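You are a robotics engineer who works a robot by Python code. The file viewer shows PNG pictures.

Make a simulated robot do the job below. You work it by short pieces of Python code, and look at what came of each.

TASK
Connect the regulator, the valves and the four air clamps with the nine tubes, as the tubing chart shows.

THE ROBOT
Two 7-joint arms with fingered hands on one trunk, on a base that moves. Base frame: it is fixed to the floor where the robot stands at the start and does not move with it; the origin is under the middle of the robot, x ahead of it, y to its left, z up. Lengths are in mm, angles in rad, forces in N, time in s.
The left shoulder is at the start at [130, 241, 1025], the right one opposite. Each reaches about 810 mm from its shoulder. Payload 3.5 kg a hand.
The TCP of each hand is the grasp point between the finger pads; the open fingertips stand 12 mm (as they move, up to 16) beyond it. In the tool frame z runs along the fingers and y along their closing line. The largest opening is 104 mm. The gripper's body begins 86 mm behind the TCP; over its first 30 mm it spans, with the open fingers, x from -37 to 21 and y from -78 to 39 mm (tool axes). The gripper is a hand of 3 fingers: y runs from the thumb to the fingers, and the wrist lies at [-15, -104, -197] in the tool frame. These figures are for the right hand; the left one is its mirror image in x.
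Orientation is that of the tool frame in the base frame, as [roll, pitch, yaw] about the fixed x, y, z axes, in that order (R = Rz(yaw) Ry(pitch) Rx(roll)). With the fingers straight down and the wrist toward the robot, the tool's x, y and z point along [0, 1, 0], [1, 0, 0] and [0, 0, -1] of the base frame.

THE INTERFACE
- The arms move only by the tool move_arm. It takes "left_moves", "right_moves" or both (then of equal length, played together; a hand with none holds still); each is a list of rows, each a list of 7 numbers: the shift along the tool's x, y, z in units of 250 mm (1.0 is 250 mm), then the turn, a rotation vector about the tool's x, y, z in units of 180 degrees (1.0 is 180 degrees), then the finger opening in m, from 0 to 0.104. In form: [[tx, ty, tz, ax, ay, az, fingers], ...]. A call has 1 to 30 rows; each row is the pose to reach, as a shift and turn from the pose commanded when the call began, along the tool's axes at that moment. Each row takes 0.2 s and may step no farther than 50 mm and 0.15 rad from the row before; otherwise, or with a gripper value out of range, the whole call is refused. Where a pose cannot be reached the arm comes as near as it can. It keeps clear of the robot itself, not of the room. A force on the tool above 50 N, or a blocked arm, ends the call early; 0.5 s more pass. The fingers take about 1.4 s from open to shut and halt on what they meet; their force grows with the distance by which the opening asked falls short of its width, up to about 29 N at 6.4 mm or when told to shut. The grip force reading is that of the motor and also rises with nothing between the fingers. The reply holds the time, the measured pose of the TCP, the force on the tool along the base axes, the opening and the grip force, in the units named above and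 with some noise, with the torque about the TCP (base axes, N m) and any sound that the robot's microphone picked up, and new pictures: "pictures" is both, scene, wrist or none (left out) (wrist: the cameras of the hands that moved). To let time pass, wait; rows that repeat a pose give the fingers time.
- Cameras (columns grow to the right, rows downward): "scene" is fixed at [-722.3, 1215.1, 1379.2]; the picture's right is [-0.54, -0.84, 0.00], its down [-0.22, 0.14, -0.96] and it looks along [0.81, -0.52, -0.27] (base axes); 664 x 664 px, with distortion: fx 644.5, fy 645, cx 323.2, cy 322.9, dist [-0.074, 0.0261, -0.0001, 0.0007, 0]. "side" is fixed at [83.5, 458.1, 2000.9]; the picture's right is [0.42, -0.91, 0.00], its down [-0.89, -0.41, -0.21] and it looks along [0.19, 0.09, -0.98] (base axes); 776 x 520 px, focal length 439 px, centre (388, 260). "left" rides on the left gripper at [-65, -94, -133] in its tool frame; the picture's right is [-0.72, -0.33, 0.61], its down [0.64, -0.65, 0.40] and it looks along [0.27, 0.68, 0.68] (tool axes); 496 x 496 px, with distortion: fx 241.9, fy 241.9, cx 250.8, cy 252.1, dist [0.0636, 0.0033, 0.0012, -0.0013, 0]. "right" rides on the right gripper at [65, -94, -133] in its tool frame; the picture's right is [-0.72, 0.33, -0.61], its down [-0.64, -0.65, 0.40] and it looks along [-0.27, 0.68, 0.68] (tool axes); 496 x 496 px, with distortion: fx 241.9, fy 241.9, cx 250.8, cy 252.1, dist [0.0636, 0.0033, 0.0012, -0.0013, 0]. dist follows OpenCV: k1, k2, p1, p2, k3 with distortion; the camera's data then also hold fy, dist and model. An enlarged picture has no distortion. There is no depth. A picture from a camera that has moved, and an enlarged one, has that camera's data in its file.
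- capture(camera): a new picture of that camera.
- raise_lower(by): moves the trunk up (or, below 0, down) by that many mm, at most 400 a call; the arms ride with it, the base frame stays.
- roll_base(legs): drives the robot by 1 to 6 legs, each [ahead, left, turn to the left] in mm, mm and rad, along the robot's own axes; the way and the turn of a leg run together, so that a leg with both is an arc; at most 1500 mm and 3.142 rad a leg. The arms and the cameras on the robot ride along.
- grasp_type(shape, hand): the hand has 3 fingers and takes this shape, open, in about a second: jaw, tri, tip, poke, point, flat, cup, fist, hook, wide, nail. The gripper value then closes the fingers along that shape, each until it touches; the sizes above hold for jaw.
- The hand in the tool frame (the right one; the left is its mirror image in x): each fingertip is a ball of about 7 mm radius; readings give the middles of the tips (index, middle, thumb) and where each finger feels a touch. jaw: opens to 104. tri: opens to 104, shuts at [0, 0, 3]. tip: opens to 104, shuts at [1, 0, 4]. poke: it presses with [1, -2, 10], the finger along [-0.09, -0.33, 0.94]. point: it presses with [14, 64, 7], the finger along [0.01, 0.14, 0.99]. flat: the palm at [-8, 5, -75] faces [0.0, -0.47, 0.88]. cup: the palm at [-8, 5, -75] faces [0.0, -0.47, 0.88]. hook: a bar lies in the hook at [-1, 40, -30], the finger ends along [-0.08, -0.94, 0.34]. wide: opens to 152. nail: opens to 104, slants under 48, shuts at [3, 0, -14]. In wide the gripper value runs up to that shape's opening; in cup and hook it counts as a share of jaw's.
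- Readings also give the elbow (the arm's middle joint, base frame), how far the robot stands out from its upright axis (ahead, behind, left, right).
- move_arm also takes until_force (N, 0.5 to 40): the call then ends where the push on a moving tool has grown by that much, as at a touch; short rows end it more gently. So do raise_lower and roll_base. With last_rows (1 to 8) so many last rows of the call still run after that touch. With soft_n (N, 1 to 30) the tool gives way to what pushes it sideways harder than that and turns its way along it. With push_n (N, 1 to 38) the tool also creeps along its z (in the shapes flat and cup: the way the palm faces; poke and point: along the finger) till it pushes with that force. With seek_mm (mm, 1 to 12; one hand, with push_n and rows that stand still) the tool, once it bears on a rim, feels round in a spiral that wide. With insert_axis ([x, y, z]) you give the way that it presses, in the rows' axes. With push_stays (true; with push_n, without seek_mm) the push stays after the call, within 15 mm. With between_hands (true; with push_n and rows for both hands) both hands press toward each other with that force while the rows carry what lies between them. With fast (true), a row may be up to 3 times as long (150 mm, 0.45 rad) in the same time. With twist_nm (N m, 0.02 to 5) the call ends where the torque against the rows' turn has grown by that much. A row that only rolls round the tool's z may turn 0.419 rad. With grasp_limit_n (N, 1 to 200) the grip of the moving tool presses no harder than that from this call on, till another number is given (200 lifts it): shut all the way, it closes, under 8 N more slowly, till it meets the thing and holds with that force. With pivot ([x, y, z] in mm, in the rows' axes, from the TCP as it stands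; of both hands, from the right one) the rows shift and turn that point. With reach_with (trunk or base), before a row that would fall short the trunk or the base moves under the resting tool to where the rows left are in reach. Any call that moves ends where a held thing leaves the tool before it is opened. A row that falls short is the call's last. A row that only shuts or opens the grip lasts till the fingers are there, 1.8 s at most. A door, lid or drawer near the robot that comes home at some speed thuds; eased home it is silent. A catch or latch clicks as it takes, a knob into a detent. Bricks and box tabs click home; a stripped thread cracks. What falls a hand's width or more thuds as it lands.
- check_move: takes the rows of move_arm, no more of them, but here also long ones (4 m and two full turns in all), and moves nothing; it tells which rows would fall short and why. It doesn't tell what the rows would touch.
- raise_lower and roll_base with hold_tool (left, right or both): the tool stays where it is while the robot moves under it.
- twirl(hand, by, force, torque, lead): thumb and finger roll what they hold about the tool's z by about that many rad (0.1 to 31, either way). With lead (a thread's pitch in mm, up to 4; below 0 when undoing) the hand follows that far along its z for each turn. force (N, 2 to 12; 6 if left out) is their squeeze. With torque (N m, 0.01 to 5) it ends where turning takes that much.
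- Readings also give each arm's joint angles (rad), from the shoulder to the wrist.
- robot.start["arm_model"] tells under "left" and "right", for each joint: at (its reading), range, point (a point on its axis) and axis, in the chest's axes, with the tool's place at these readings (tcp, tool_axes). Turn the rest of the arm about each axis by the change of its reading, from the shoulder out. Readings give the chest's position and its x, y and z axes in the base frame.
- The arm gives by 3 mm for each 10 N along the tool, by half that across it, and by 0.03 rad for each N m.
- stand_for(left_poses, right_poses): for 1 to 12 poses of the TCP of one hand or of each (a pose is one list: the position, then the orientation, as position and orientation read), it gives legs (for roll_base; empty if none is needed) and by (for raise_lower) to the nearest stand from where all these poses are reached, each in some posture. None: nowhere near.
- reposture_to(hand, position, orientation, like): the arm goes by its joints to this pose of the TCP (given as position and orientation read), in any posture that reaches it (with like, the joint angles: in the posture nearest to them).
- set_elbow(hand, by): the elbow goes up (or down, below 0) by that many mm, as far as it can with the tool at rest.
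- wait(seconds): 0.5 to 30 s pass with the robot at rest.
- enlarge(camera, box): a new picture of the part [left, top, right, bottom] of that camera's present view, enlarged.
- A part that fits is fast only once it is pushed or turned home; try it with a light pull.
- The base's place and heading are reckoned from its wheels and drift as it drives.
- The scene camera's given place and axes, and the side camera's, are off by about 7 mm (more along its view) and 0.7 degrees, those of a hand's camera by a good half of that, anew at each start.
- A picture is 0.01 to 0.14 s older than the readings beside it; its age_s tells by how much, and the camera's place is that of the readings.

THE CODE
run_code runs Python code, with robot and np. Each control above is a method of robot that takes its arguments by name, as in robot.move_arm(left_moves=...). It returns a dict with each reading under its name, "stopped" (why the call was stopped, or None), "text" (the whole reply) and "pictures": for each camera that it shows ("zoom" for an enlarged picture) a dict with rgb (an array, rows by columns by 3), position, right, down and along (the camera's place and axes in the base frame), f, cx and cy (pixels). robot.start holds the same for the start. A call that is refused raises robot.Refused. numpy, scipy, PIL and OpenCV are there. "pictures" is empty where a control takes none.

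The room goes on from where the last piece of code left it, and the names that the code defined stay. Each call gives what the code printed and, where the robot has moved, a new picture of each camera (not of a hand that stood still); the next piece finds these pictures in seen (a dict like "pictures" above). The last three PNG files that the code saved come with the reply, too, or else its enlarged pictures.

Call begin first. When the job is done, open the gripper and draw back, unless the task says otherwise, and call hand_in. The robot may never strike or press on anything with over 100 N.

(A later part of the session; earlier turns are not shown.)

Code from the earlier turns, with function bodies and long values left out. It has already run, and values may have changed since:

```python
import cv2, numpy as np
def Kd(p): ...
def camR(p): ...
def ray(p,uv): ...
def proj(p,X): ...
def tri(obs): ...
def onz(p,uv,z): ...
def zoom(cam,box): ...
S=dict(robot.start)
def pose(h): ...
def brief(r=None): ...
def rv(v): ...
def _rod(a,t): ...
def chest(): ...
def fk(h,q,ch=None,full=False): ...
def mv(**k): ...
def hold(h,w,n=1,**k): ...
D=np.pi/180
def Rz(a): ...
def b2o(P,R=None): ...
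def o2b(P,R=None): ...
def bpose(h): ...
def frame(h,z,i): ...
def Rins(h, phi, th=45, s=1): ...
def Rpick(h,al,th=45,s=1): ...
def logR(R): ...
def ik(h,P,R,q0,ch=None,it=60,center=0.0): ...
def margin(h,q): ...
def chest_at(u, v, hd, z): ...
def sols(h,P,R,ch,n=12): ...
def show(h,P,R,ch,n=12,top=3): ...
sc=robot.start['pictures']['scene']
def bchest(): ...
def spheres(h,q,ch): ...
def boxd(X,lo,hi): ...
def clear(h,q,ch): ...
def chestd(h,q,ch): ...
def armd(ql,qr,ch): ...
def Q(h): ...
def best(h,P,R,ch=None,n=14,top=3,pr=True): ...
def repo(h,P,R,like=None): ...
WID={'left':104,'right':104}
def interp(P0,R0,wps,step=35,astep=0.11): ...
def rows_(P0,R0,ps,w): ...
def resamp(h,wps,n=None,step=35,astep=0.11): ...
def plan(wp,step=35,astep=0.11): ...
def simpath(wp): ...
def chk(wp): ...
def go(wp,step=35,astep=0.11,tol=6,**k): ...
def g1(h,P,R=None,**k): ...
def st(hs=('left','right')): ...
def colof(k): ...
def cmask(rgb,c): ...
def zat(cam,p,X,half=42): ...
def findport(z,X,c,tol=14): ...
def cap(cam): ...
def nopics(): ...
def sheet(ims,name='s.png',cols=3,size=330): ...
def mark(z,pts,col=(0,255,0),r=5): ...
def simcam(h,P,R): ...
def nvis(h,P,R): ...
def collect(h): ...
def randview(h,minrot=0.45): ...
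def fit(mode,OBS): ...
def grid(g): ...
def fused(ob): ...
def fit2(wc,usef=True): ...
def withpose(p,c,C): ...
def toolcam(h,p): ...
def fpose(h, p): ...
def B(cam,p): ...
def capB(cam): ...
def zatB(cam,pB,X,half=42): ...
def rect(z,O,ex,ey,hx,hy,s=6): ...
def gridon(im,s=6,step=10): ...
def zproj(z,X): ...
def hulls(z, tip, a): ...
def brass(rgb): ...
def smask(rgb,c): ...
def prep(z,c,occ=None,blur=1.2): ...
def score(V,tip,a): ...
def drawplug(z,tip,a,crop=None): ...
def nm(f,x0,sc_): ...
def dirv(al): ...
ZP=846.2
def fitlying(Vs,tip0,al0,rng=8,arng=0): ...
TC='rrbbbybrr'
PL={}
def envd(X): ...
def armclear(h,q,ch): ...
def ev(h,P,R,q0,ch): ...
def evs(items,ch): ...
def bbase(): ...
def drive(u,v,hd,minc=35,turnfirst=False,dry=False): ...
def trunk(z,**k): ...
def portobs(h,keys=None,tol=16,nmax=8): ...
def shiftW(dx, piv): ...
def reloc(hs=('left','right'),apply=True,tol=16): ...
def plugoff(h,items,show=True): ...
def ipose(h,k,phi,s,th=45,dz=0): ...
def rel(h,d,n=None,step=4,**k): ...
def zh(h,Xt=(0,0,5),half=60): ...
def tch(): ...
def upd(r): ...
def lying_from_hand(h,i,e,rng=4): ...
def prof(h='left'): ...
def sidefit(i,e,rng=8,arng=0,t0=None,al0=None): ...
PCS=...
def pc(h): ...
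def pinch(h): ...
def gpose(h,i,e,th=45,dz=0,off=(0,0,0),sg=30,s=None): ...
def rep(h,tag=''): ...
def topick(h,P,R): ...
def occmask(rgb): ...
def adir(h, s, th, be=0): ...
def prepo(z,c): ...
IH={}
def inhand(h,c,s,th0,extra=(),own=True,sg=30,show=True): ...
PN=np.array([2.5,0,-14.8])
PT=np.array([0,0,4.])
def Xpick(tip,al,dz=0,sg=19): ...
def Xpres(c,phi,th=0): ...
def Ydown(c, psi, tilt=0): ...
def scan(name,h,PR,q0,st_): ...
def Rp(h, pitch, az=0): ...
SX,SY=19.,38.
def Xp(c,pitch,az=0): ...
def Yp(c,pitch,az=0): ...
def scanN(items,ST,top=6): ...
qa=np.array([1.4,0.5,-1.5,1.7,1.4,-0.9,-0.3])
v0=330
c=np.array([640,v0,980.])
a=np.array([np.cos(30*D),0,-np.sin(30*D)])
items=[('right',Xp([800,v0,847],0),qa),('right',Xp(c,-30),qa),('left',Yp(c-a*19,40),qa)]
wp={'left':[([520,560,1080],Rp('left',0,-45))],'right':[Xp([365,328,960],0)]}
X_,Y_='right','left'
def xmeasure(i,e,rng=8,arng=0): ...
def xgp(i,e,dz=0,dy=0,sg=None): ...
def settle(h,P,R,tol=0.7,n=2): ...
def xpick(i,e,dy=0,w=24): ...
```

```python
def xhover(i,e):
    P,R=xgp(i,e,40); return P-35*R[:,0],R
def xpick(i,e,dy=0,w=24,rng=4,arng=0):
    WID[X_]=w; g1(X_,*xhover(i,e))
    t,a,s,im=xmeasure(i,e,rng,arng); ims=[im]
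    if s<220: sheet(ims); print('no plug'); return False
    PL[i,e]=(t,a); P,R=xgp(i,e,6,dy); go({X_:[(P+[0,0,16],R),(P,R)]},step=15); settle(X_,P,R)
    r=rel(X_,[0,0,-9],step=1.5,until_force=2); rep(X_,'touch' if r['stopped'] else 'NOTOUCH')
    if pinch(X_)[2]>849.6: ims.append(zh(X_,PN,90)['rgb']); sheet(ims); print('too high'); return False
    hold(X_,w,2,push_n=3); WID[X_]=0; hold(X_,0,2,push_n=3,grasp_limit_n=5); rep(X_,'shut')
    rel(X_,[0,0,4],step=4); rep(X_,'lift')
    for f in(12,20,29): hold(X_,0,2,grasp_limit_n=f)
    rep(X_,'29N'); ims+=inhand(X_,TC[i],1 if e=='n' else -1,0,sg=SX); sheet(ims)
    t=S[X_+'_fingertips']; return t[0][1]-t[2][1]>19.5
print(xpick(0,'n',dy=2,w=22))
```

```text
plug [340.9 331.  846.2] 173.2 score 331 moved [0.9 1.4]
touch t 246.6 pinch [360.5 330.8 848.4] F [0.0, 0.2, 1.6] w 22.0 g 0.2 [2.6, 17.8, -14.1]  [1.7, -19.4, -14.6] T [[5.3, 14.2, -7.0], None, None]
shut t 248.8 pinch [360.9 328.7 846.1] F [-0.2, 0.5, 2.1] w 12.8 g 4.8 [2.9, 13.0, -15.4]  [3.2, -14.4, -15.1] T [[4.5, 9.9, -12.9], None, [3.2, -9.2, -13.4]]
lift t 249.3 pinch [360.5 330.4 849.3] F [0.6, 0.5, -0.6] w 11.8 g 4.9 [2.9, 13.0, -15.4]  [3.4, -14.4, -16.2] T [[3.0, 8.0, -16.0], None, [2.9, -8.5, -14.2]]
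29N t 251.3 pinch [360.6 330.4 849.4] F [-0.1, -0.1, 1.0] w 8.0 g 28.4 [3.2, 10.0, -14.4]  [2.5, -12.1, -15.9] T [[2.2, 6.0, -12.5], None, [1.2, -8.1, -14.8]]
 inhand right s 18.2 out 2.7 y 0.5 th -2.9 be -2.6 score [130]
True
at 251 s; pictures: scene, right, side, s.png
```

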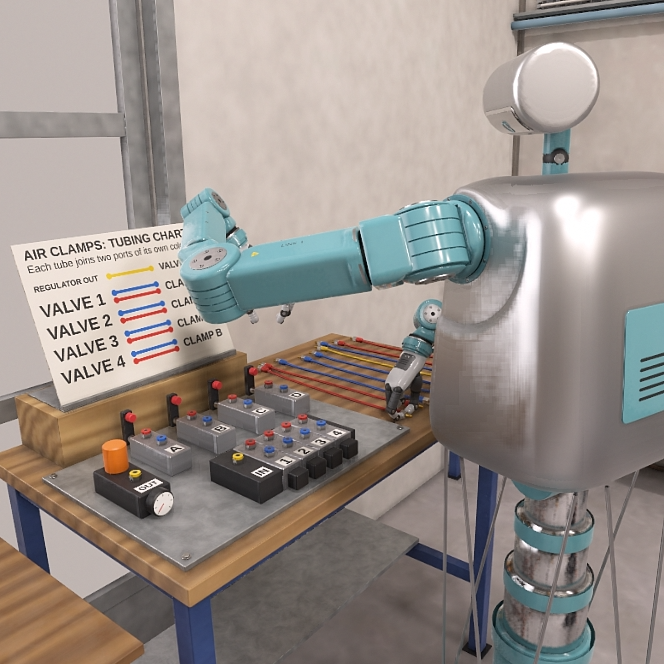

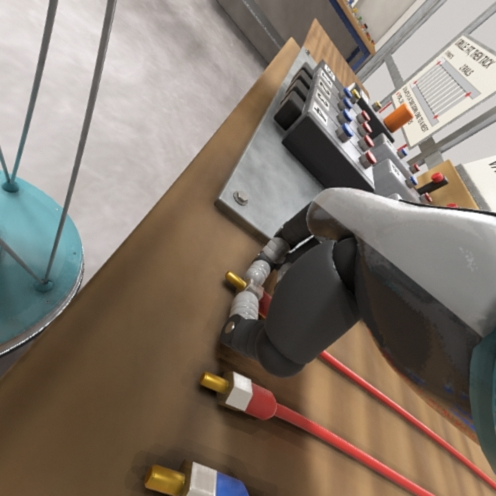

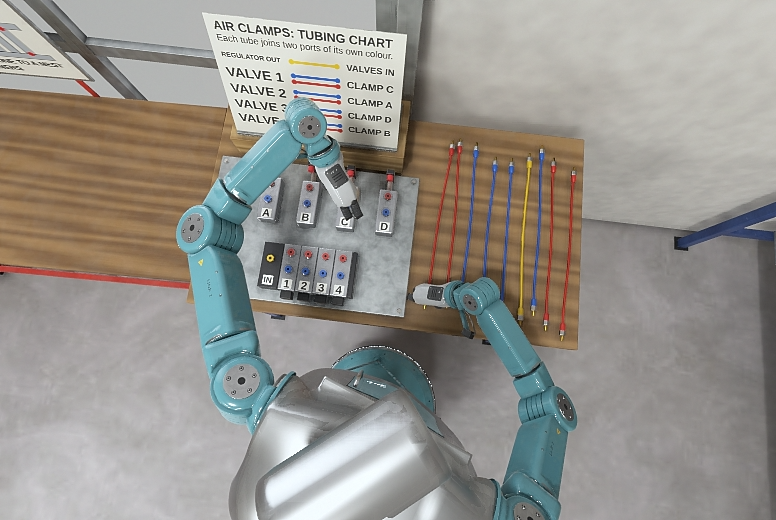

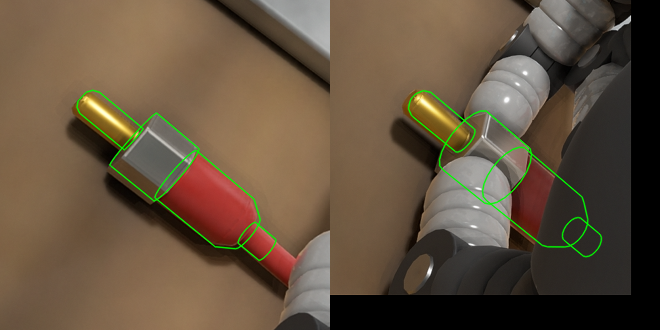

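```python
upd(robot.wait(seconds=2)); rep(X_)
g1(X_,*Xp([372,330,890],8),step=12); rep(X_); ims=inhand(X_,'r',1,0,sg=SX)
g1(X_,*Xp([440,330,975],40),step=15,astep=0.08); rep(X_); ims+=inhand(X_,'r',1,0,sg=SX)
pB=capB('scene'); ims.append(zatB('scene',pB,[520,330,930],60)['rgb']); sheet(ims)
```

```text
t 253.3 pinch [360.6 330.4 849.5] F [0.2, 0.1, 0.7] w 7.1 g 28.4 [4.2, 9.4, -13.9]  [2.5, -12.1, -15.9] T [[1.9, 5.8, -12.9], None, [1.9, -7.6, -15.0]]
 t 254.6 pinch [370.9 329.6 891.7] F [0.3, 0.4, 0.5] w 7.1 g 28.8 [4.2, 9.4, -13.9]  [2.5, -12.1, -15.9] T [[1.8, 6.1, -13.0], None, [1.5, -7.6, -13.3]]
 inhand right s 17.9 out 3.1 y 0.4 th -3.1 be -2.1 score [137]
 t 256.6 pinch [440.2 330.3 974.8] F [0.5, 0.6, -0.6] w 7.1 g 28.9 [3.6, 10.2, -14.1]  [2.8, -13.1, -15.6] T [[1.8, 5.9, -11.0], None, [2.5, -7.5, -13.5]]
 inhand right s 18.5 out 3.2 y -0.0 th -12.1 be -3.0 score [177]
at 257 s; pictures: scene, right, side, s.png
```

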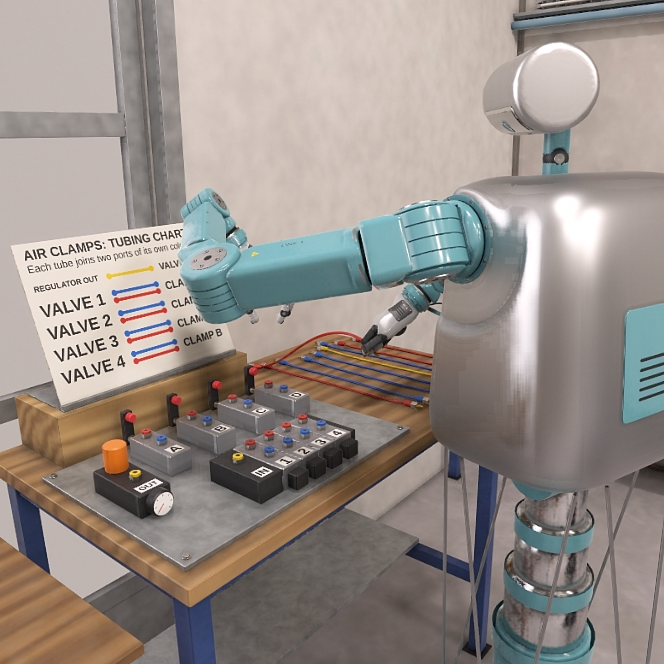

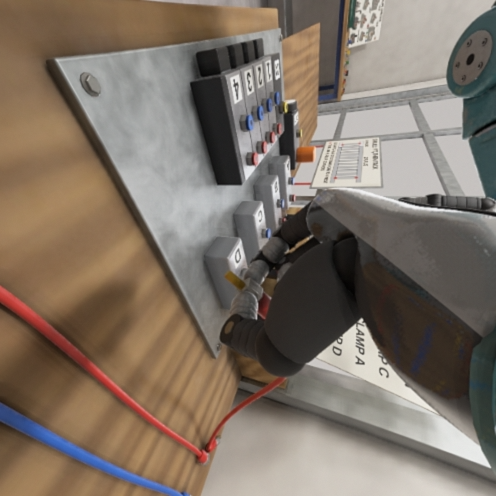

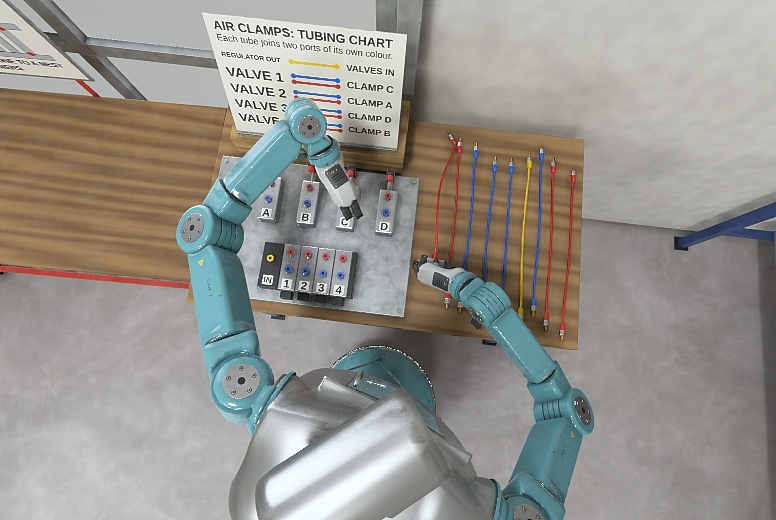

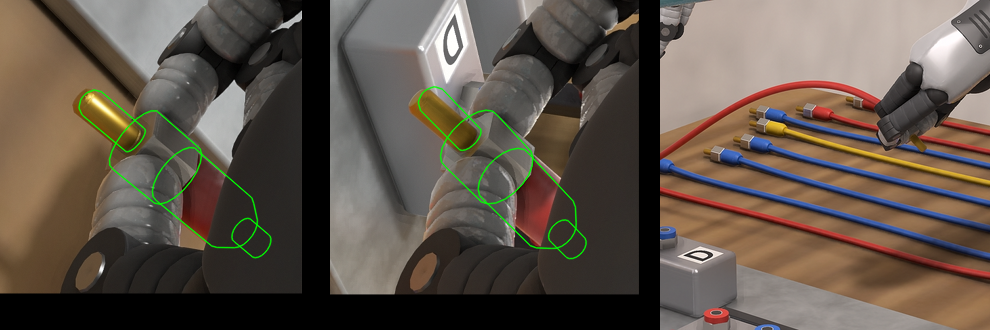

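```python
PT=np.array([0,1.1,4.2]); PCS['tri']=lambda h:PT
def plugB(h):
    P,R=bpose(h); tip,a,_=IH[h]; return P+R@tip,R@a
def Ytake(tip,a,ydir,s,th=70,back=0,up=0,sy=None):
    y=ydir-a*(ydir@a); y/=np.linalg.norm(y); at=adir(Y_,s,th); yt=np.array([0,1.,0])
    R=np.column_stack([a,y,np.cross(a,y)])@np.column_stack([at,yt,np.cross(at,yt)]).T
    n=R@adir(Y_,s,th+90)   # across the plug, away from the hand
    return tip-a*((sy or SY)+back)-n*up-R@PT,R
def fit3d(Vs,tip0,a0,sp=3.,sa=10.):
    e1=np.cross(a0,[0.1,0.3,0.95]);e1/=np.linalg.norm(e1);e2=np.cross(a0,e1); c0=tip0-22*a0
    def mk(x):
        a=a0+(e1*x[3]+e2*x[4])*D; a/=np.linalg.norm(a); return c0+x[:3]+22*a,a
    f=lambda x:-sum(score(V,*mk(x)) for V in Vs)+3*((x[:3]**2).sum()/sp**2+(x[3:]**2).sum()/sa**2)
    x,s=nm(f,np.zeros(5),[2,2,2,6,6]); x,s=nm(f,x,[1,1,1,3,3]); return mk(x)
def stereo(cams,tip0,a0,c,**k):
    Vs=[]
    for cam in cams:
        z=zatB(cam,capB(cam),tip0-22*a0,56 if cam in('left','right') else 44)
        if z is not None: Vs.append(prepo(z,c))
    tip,a=fit3d(Vs,tip0,a0,**k); print(' stereo shift',((tip-22*a)-(tip0-22*a0)).round(1),'turn %.1f'%(np.arccos(min(1,a@a0))/D),'a',a.round(3),'score',[round(score(V,tip,a)) for V in Vs])
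    return tip,a,[drawplug(V['z'],tip,a,40) for V in Vs]
tip,a=plugB(X_); yd=-bpose(X_)[1][:,1]; print(tip,a)
P,R=Ytake(tip,a,yd,1,back=45,up=40); wp={Y_:[(P+[30,60,50],R),(P,R)]}; simpath(wp); c=chk(wp)['text']; print(c.split('\n')[0])
if c.startswith('every') and go(wp,step=25):
    tip,a,ims=stereo([X_,Y_],*plugB(X_),'r'); sheet(ims,size=400); st()
```

```text
[425.32 329.33 963.31] [-0.88 -0.05 -0.46]
  sim left marg 0.17 clear 135 chest 122 err 0.0 [ 1.28  0.43 -1.1   1.03  2.06 -1.46 -0.44]
  arms 65 rows 13
every row is in reach
 stereo shift [-2.6 -2.1  0.8] turn 5.3 a [-0.85  0.01 -0.52] score [155, 114]
left [ 483.1  337.8 1040. ] F [-0.1, -0.9, -0.3] w 33.6 g 0.1 q [ 1.24  0.41 -1.    1.03  1.99 -1.51 -0.42] m0.50 c143
right [451.4 330.1 964.7] F [-0.1, -0.1, -0.4] w 7.2 g 29.0 q [ 0.86  0.35 -1.06  1.84  0.9  -0.97 -0.98] m0.67 c134
at 260 s; pictures: scene, left, side, s.png
```

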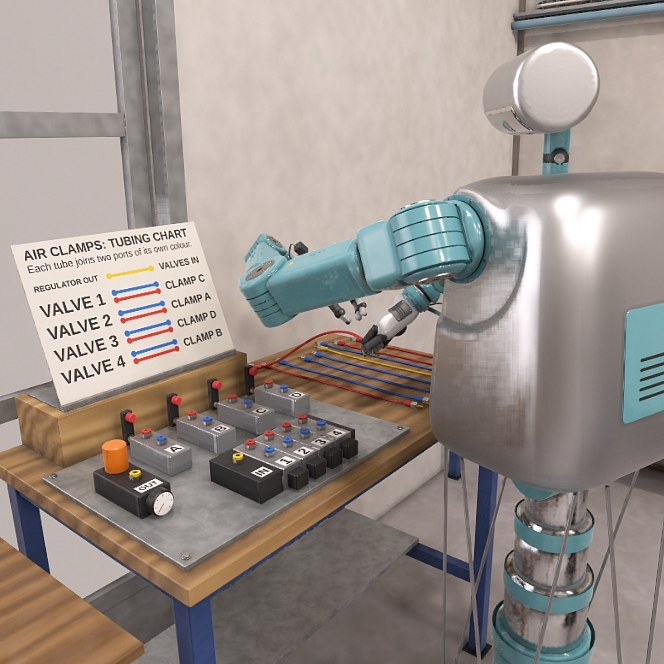

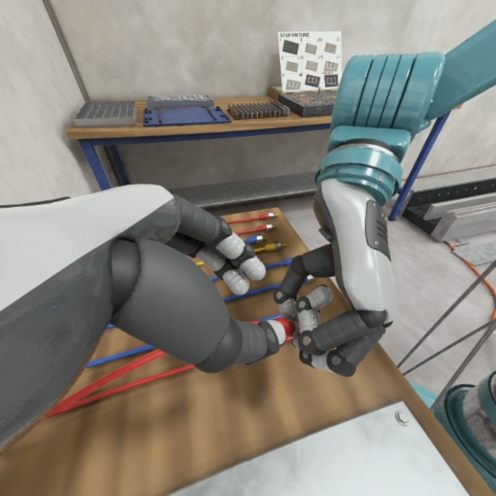

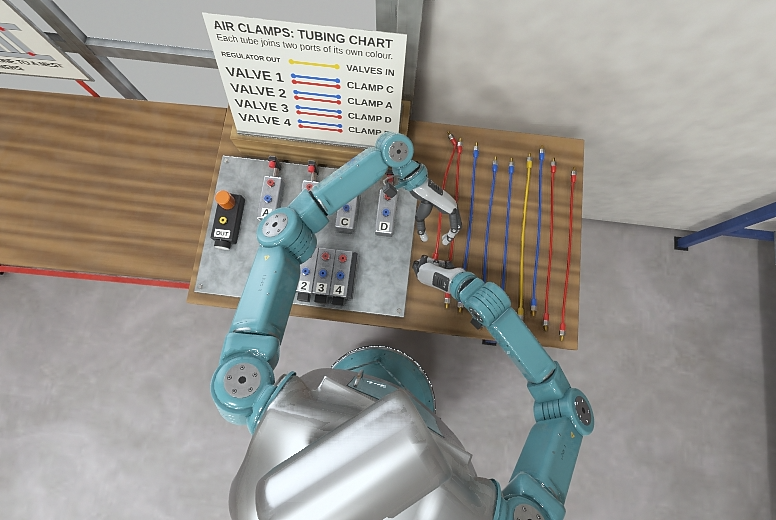

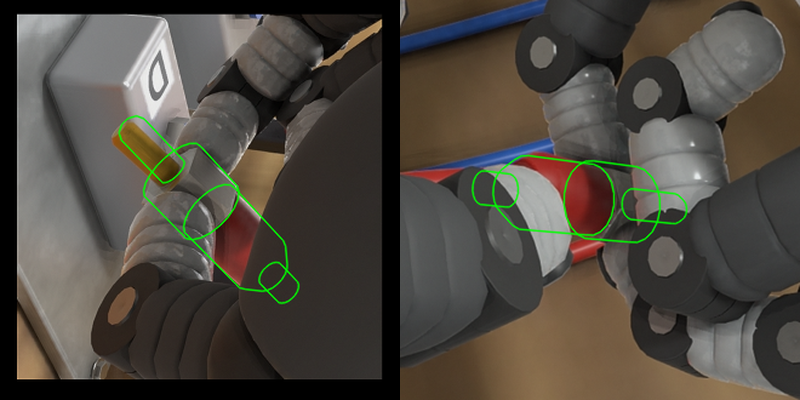

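```python
tip,a=plugB(X_); P,R=Ytake(tip,a,yd,1,back=70,up=22); g1(Y_,P,R,step=15)
tip,a,ims=stereo([X_,Y_],*plugB(X_),'r')
z=zatB('scene',capB('scene'),tip-22*a,40); ims.append(drawplug(z,tip,a,40)); 
z=zh(X_,PN,50); ims.append((brass(z['rgb'])*255).astype(np.uint8)[...,None]//2+z['rgb']//2); sheet(ims,cols=4,size=260)
```

```text
stereo shift [-2.1 -1.7  0.6] turn 6.9 a [-0.84  0.04 -0.54] score [164, 268]
at 261 s; pictures: scene, left, side, s.png
```

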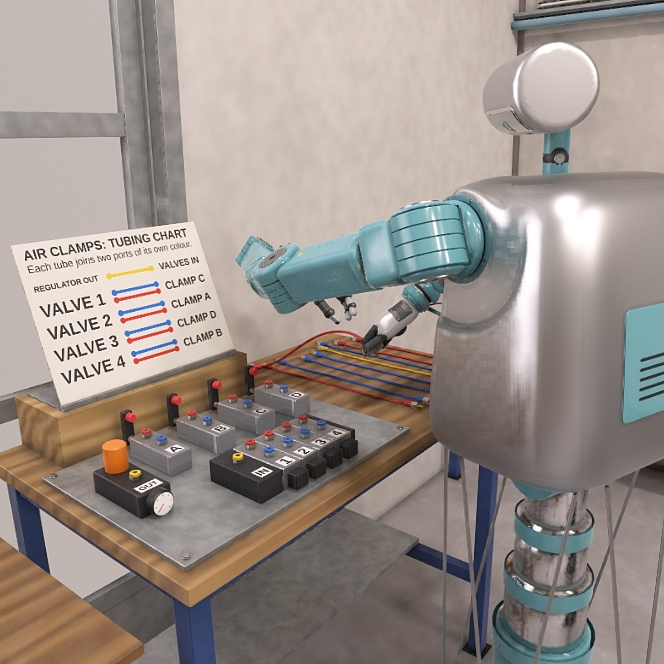

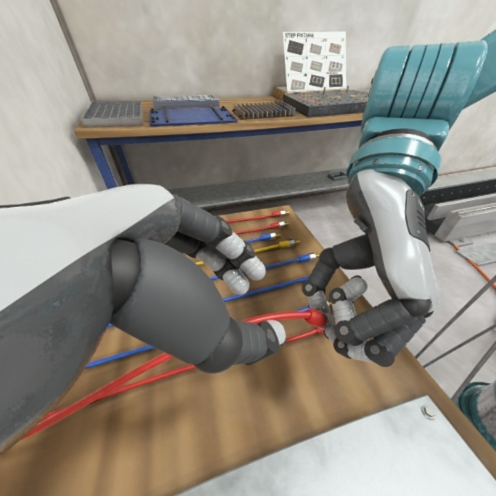

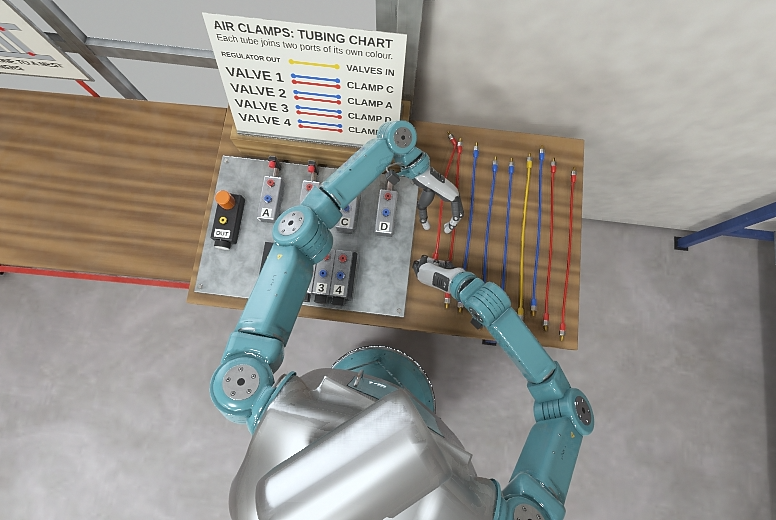

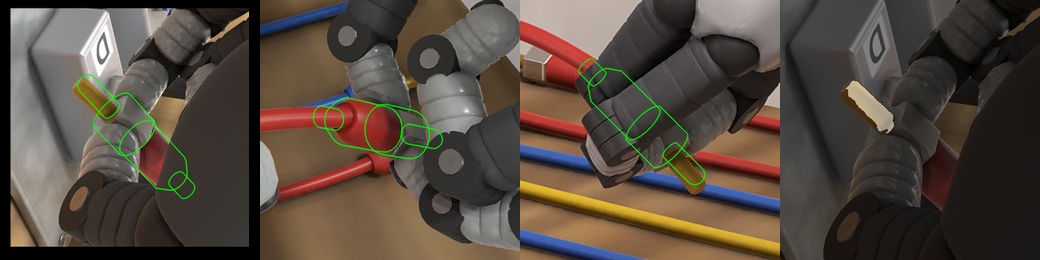

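```python
def brass(rgb):
    hsv=cv2.cvtColor(cv2.GaussianBlur(np.ascontiguousarray(rgb),(0,0),0.8),cv2.COLOR_RGB2HSV); H,Sa,V=[hsv[...,i].astype(int) for i in range(3)]
    m=(((H>=19)&(H<33)&((Sa>135)|((Sa>70)&(V>215))))|((H>=12)&(H<33)&(Sa>178)))&(V>40)
    return cv2.morphologyEx(m.astype(np.uint8),cv2.MORPH_CLOSE,np.ones((3,3),np.uint8))>0
ims=inhand(X_,'r',1,-5,sg=SX)
tip,a,im=stereo([X_,Y_],*plugB(X_),'r'); ims+=im
P1,R=Ytake(tip,a,yd,1,back=25,up=3); P,R=Ytake(tip,a,yd,1)
WID[Y_]=32; g1(Y_,P1,R,step=12); settle(Y_,P1,R)
d=P-bpose(Y_)[0]; r=rel(Y_,d,step=4,until_force=2.5); print(r['stopped']); rep(Y_); rep(X_); print(P-bpose(Y_)[0])
ims.append(zh(Y_,PT,60)['rgb']); ims.append(zh(X_,PN,90)['rgb']); ims.append(zatB('scene',capB('scene'),tip-22*a,30)['rgb']); sheet(ims)
```

```text
inhand right s 19.0 out 4.0 y -0.1 th -9.3 be -2.2 score [217]
 stereo shift [-1.8 -1.9  0.9] turn 5.1 a [-0.82  0.01 -0.57] score [201, 269]
None
 t 265.5 pinch [454.8 325.6 981.7] F [-0.1, 1.0, 0.1] w 33.6 g 0.0 [-7.8, 22.6, 3.4] [8.7, 22.8, 4.0] [-0.1, -24.1, 3.2] T [[-10.4, 23.7, 12.3], None, None]
 t 265.5 pinch [439.9 330.1 974.3] F [-0.1, 0.6, -1.5] w 7.2 g 28.3 [4.3, 8.8, -13.9]  [3.2, -12.6, -15.0] T [[2.1, 5.3, -11.4], None, [3.1, -10.2, -13.7]]
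[1.23 2.34 0.89]
at 265 s; pictures: scene, left, side, s.png
```

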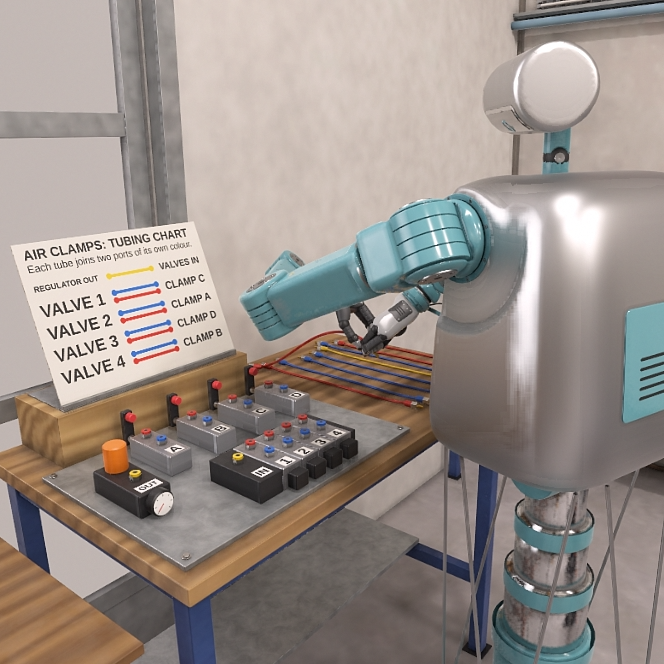

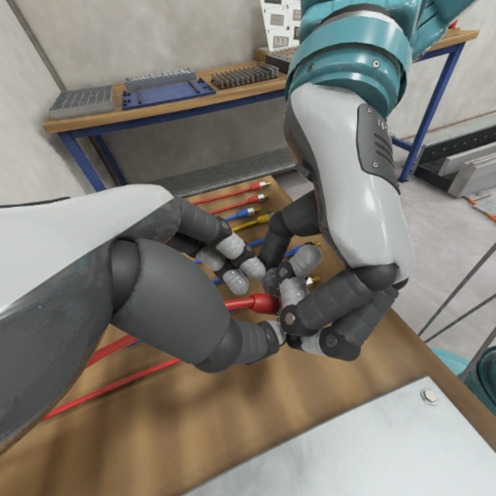

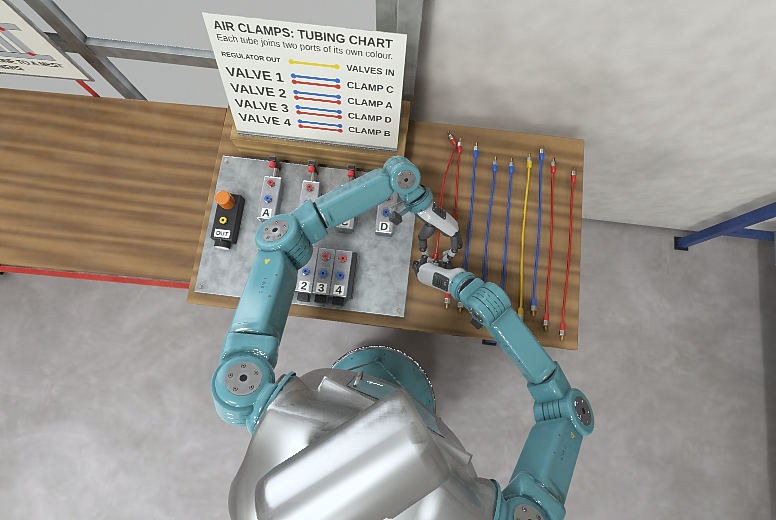

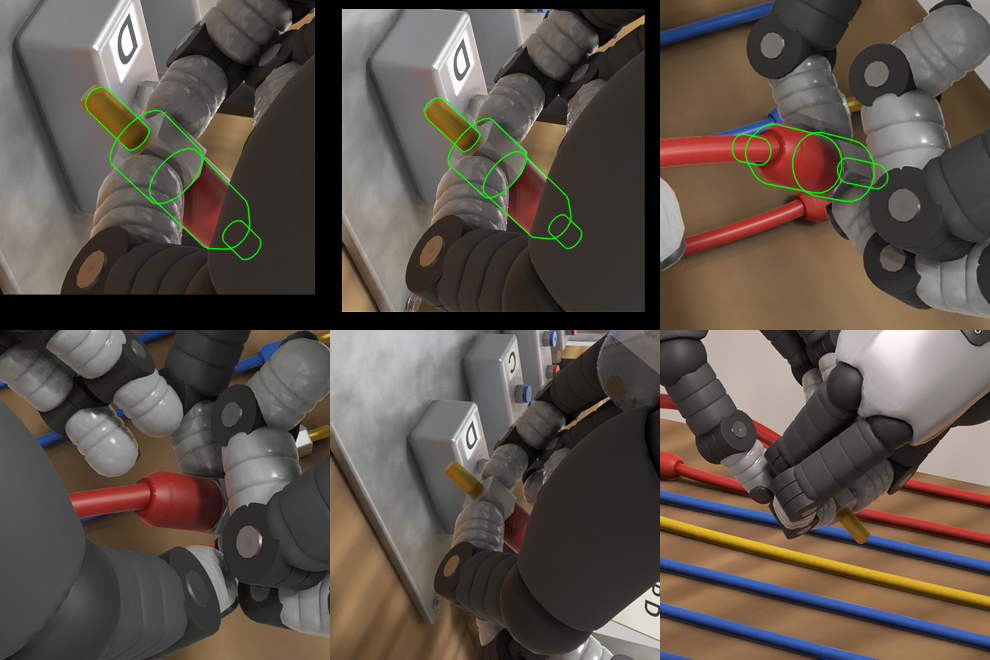

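```python
rel(Y_,P-bpose(Y_)[0]-a*1.0); rep(Y_)
WID[Y_]=0; hold(Y_,0,2,grasp_limit_n=8); rep(Y_,'shut'); rep(X_)
ims=[zh(Y_,PT,50)['rgb'],zatB('scene',capB('scene'),tip-22*a,30)['rgb']]; sheet(ims,size=400)
```

```text
t 266.0 pinch [457.8 329.2 983.3] F [-0.2, 0.2, 1.4] w 33.6 g 0.1 [-8.7, 23.9, 4.1] [8.7, 22.8, 4.0] [-0.1, -24.1, 3.2] T None
shut t 268.3 pinch [457.5 328.4 984.6] F [1.6, -1.5, 1.0] w 7.8 g 8.0 [-9.1, 8.0, 4.9] [8.7, 8.4, 2.7] [-0.5, -12.3, 2.0] T [[-6.0, 4.3, 4.7], [5.1, 5.7, 4.0], [0.0, -5.8, 3.1]]
 t 268.3 pinch [440.  330.5 974.4] F [-1.2, 1.5, -1.1] w 7.3 g 29.1 [3.4, 9.7, -14.5]  [3.2, -12.6, -15.0] T [[0.8, 4.3, -11.6], None, [3.3, -9.2, -13.9]]
at 268 s; pictures: scene, left, side, s.png
```

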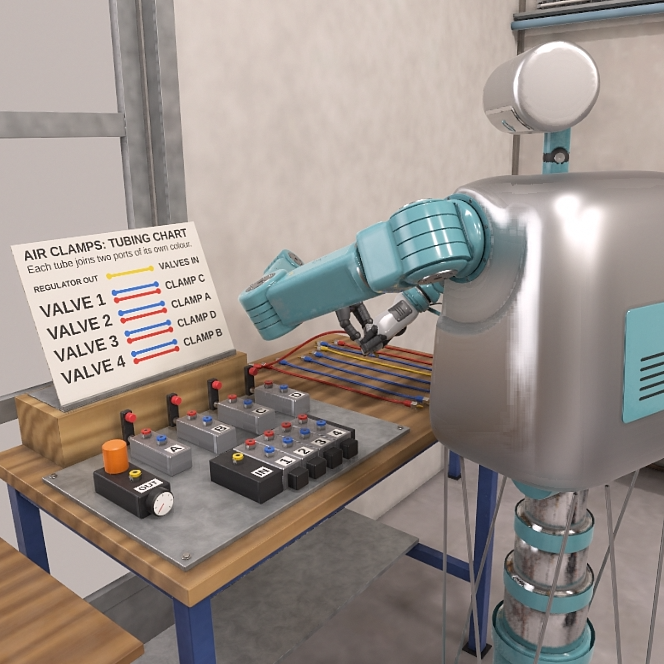

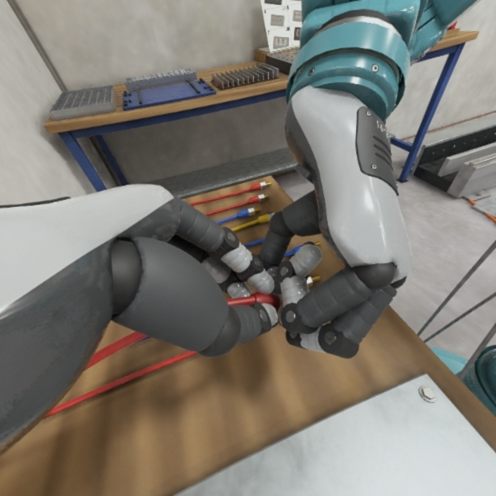

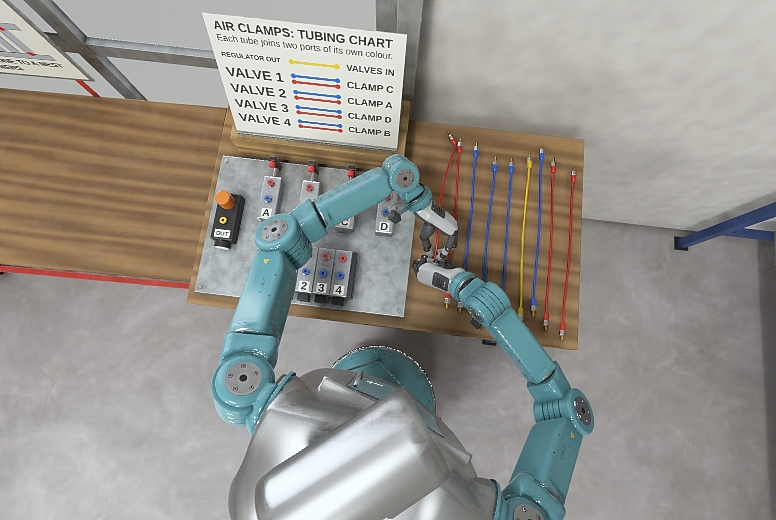

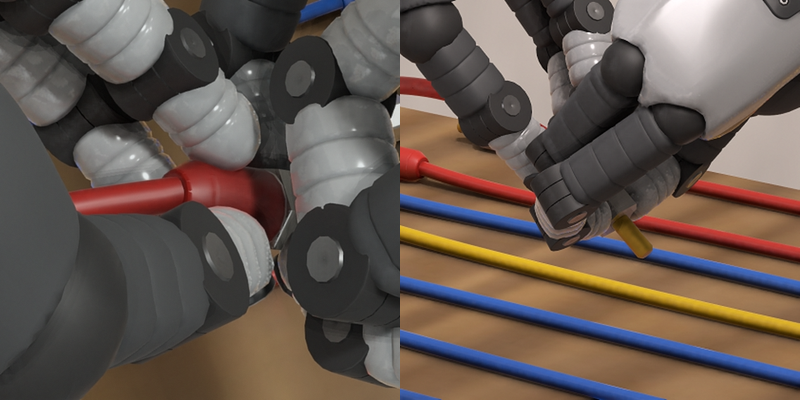

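```python
hold(Y_,0,2,grasp_limit_n=14); rep(Y_,'14N')
WID[X_]=26; hold(X_,26,2); rep(Y_,'free')
PX,RX=bpose(X_); go({X_:[(PX+a*15-RX[:,2]*6,RX),(PX+a*22-RX[:,2]*45,RX)]},step=8); rep(Y_,'off'); rep(X_)
def toY(z):
    P,R=bpose(Y_); return withpose(z,R.T@(z['position']-P),camR(z)@R)
def yin(c,s,th0,cams=()):
    P,R=bpose(Y_); ex=[]
    for cam in cams:
        z=zatB(cam,capB(cam),P+R@(PT+15*adir(Y_,s,th0)),56 if cam==X_ else 44)
        if z is not None: ex.append(prepo(toY(z),c))
    return inhand(Y_,c,s,th0,extra=ex,sg=SY)
ims=yin('r',1,70,[X_])
for f in(21,29):
    hold(Y_,0,2,grasp_limit_n=f); upd(robot.wait(seconds=1.5)); rep(Y_,f)
ims+=yin('r',1,70,[X_]); sheet(ims,cols=4,size=260)
```

```text
14N t 269.0 pinch [457.6 328.6 984.6] F [-0.3, -1.1, 0.9] w 6.6 g 9.1 [-9.1, 8.0, 4.9] [9.0, 8.6, 3.6] [-1.2, -11.1, 2.4] T [[-6.0, 5.2, 5.2], [5.9, 5.0, 4.5], [0.2, -4.9, 3.4]]
free t 270.4 pinch [457.7 328.9 984.1] F [0.1, -0.5, 0.7] w 5.9 g 14.2 [-8.3, 8.1, 3.9] [7.6, 9.0, 4.5] [0.0, -10.7, 2.5] T [[-4.9, 5.5, 4.8], [4.7, 6.1, 5.1], [0.6, -6.0, 3.2]]
off t 272.3 pinch [457.7 328.9 984.2] F [-0.5, -0.1, -0.7] w 5.9 g 14.2 [-8.3, 8.1, 3.9] [7.6, 9.0, 4.5] [0.0, -10.7, 2.5] T [[-5.2, 5.3, 4.7], [5.0, 6.0, 4.8], [0.4, -6.5, 2.7]]
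 t 272.3 pinch [393.8 329.3 995.4] F [0.6, 0.0, 0.3] w 26.5 g 0.0 [1.5, 19.9, -14.4]  [2.3, -21.6, -15.1] T None
 inhand left s 40.8 out 0.7 y 0.4 th 70.7 be -2.9 score [21, 199]
21 t 274.6 pinch [457.8 328.9 984.2] F [-0.2, -0.4, 0.6] w 5.5 g 20.5 [-10.7, 6.5, 3.4] [10.0, 7.5, 2.5] [-0.6, -7.9, 1.1] T [[-6.2, 4.9, 3.9], [6.4, 6.3, 4.0], [-0.4, -3.3, 3.2]]
29 t 277.1 pinch [457.8 328.8 984.3] F [0.0, -1.1, 0.6] w 0.1 g 21.1 [-10.1, 1.2, 2.6] [8.9, -2.2, -0.3] [-1.8, 0.9, -0.2] T None
 inhand left s -37.5 out -0.0 y -0.0 th 14.7 be 3.0 score [-25, 0]
at 277 s; pictures: scene, right, left, side, s.png
```

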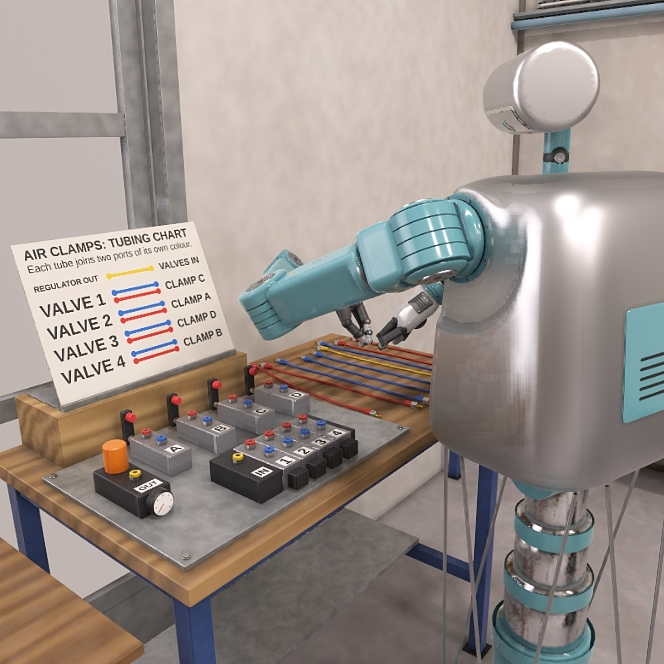

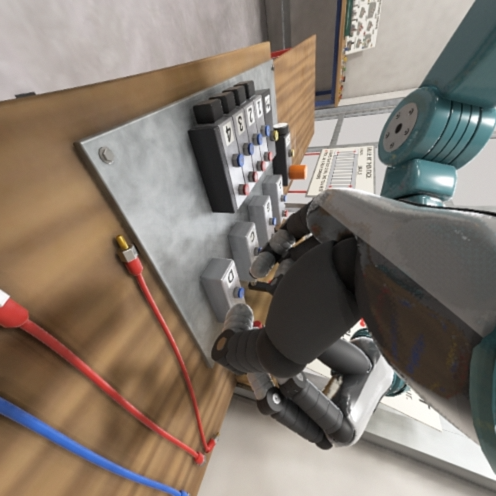

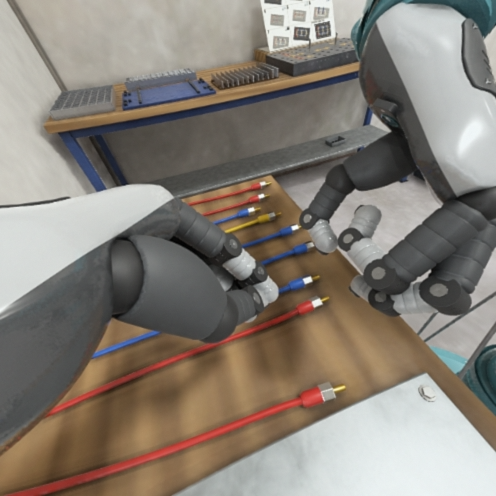

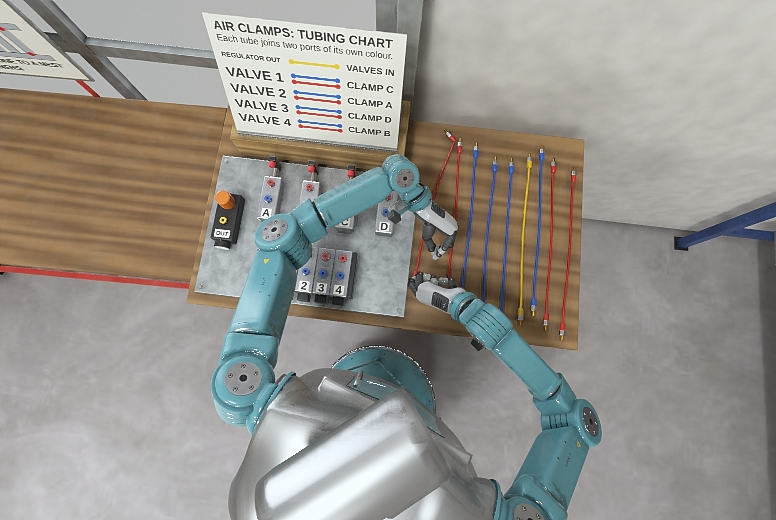

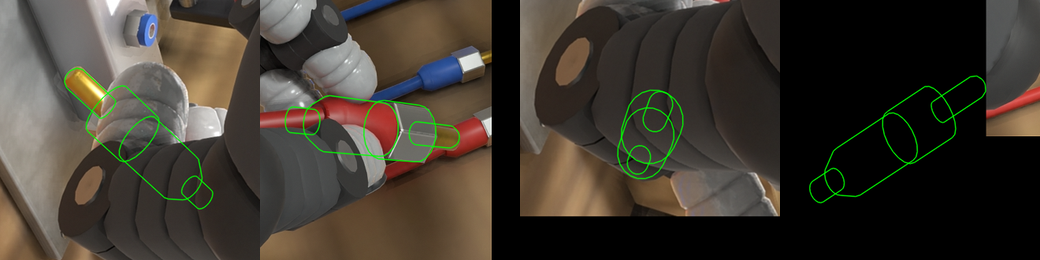

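```python
MISHAP=['T0 near end fell ~14 cm onto the bench during a grip test']
WID[Y_]=32; PX,RX=bpose(X_)
wp={Y_:[([520,560,1080],Rp('left',-10,-20))],X_:[Xp([400,230,990],0)]}; simpath(wp); go(wp)
pB=capB('side'); ims=[sidefit(0,'n',16,15,[345,372,ZP],178),sidefit(0,'f',12,15,[850,312,ZP],35),sidefit(1,'f'),sidefit(2,'f')]
sheet(ims,cols=4,size=200)
print('plate corner',onz(pB,(403,317),847),onz(pB,(419,178),847))
c,C=chest_at(59,283,19.6,1162); scB=B('scene',sc)
for px in[(483,250),(474,330),(474,420),(480,480),(463,400),(560,492),(655,400)]:
    o,v=ray(scB,px); o=C.T@(o-c); v=C.T@v; print(px,[(o+v*(y-o[1])/v[1]).round() for y in(130,0)])
```

```text
sim left marg 0.32 clear 125 chest 130 err 0.0 [ 1.27  0.98 -0.95  1.46  1.98 -1.69 -1.  ]
  sim right marg 0.48 clear 157 chest 106 err 0.0 [ 1.11  0.41 -1.02  1.5   1.58 -1.46 -1.01]
  arms 68 rows 8
side 0 n [390.36 366.63 846.2 ] 174.3 386
side 0 f [857.59 325.87 846.2 ] 45.7 334
side 1 f [836.08 277.51 846.2 ] 0.2 376
side 2 f [828.69 229.53 846.2 ] -1.4 356
plate corner [310.96 383.81 847.  ] [701.35 382.99 847.  ]
(483, 250) [array([ 54., 130.,  72.]), array([71.,  0., 54.])]
(474, 330) [array([ 85., 130., -57.]), array([106.,   0., -90.])]
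(474, 420) [array([ 104.,  130., -213.]), array([ 128.,    0., -267.])]
(480, 480) [array([ 107.,  130., -325.]), array([ 131.,    0., -393.])]
(463, 400) [array([ 118.,  130., -176.]), array([ 143.,    0., -225.])]
(560, 492) [array([ -23.,  130., -349.]), array([ -16.,    0., -419.])]
(655, 400) [array([-178.,  130., -192.]), array([-190.,    0., -243.])]
at 279 s; pictures: scene, right, left, side, s.png
```

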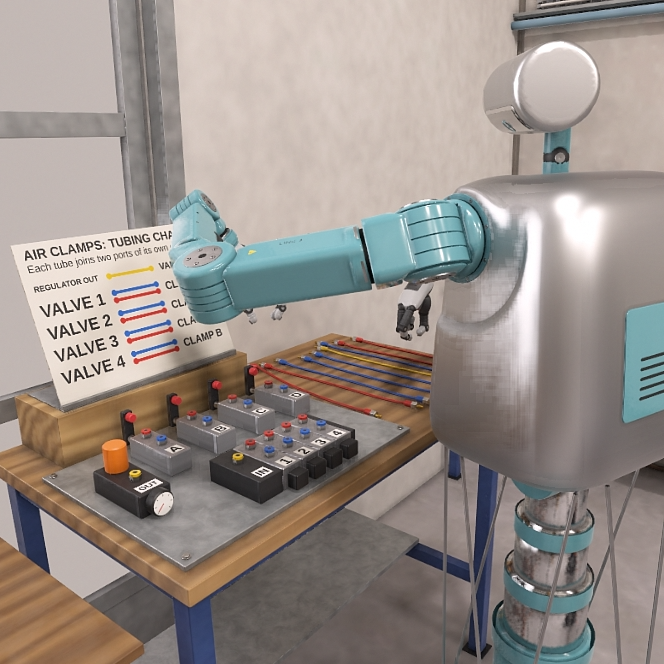

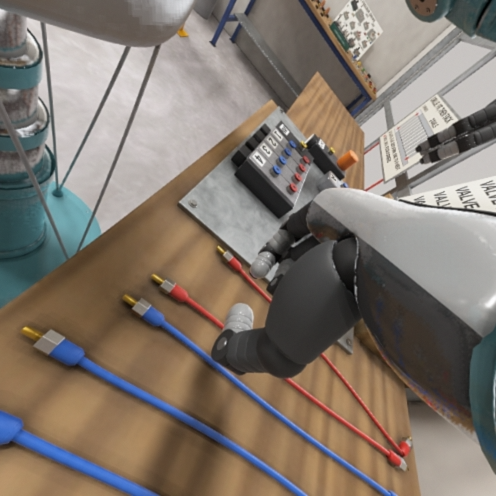

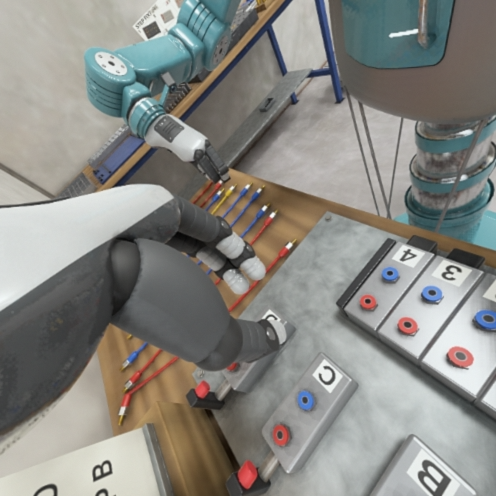

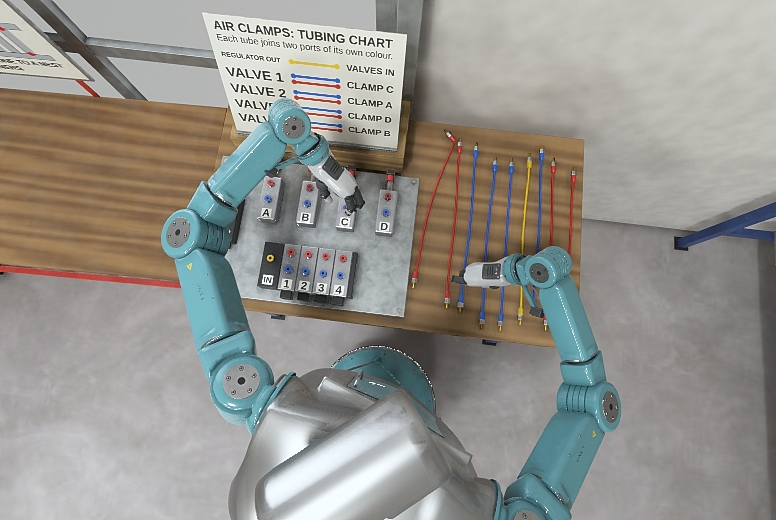

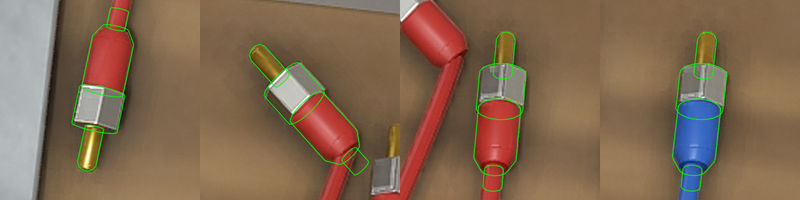

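```python
def tubev(u,v0,c,half=18,cam='side'):
    z=zatB(cam,capB(cam),[u,v0,843],44); im=rect(z,[u,v0,843],[0,1,0],[1,0,0],half,3,6); m=smask(im,c).mean(0)>0.6
    return v0+(np.nonzero(m)[0].mean()/6-half) if m.any() else None
vt=tubev(510,350,'r'); print(vt,tubev(550,345,'r'))
upd(robot.grasp_type(shape='tip',hand=X_)); WID[X_]=15; hold(X_,15,2,grasp_limit_n=6)
R=Rpick(X_,172,0,1); P=np.array([510,vt,849.])-R@pc(X_)
go({X_:[(P+[0,0,60],R),(P+[0,0,8],R)]},step=20); settle(X_,P+[0,0,8],R)
r=rel(X_,[0,0,-10],step=1.5,until_force=2); rep(X_,r['stopped'] and 'touch')
if pinch(X_)[2]<851:
    rel(X_,[0,0,0.8]); r=rel(X_,[0,-34,0],step=4,until_force=6); rep(X_,r['stopped']); rel(X_,[0,3,0]); rel(X_,[0,0,50],step=12)
    g1(X_,[470,220,960]); sheet([sidefit(0,'n',16,15,[390,330,ZP],180)],size=200)
```

```text
356.1666666666667 353.0
None t 288.0 pinch [508.  354.5 855.1] F [0.3, -0.3, 0.4] w 14.5 g 0.1 [-0.4, 13.4, 3.3]  [0.5, -14.2, 3.5] T None
at 288 s; pictures: scene, right, side, 800_zoom.png, 802_zoom.png
```

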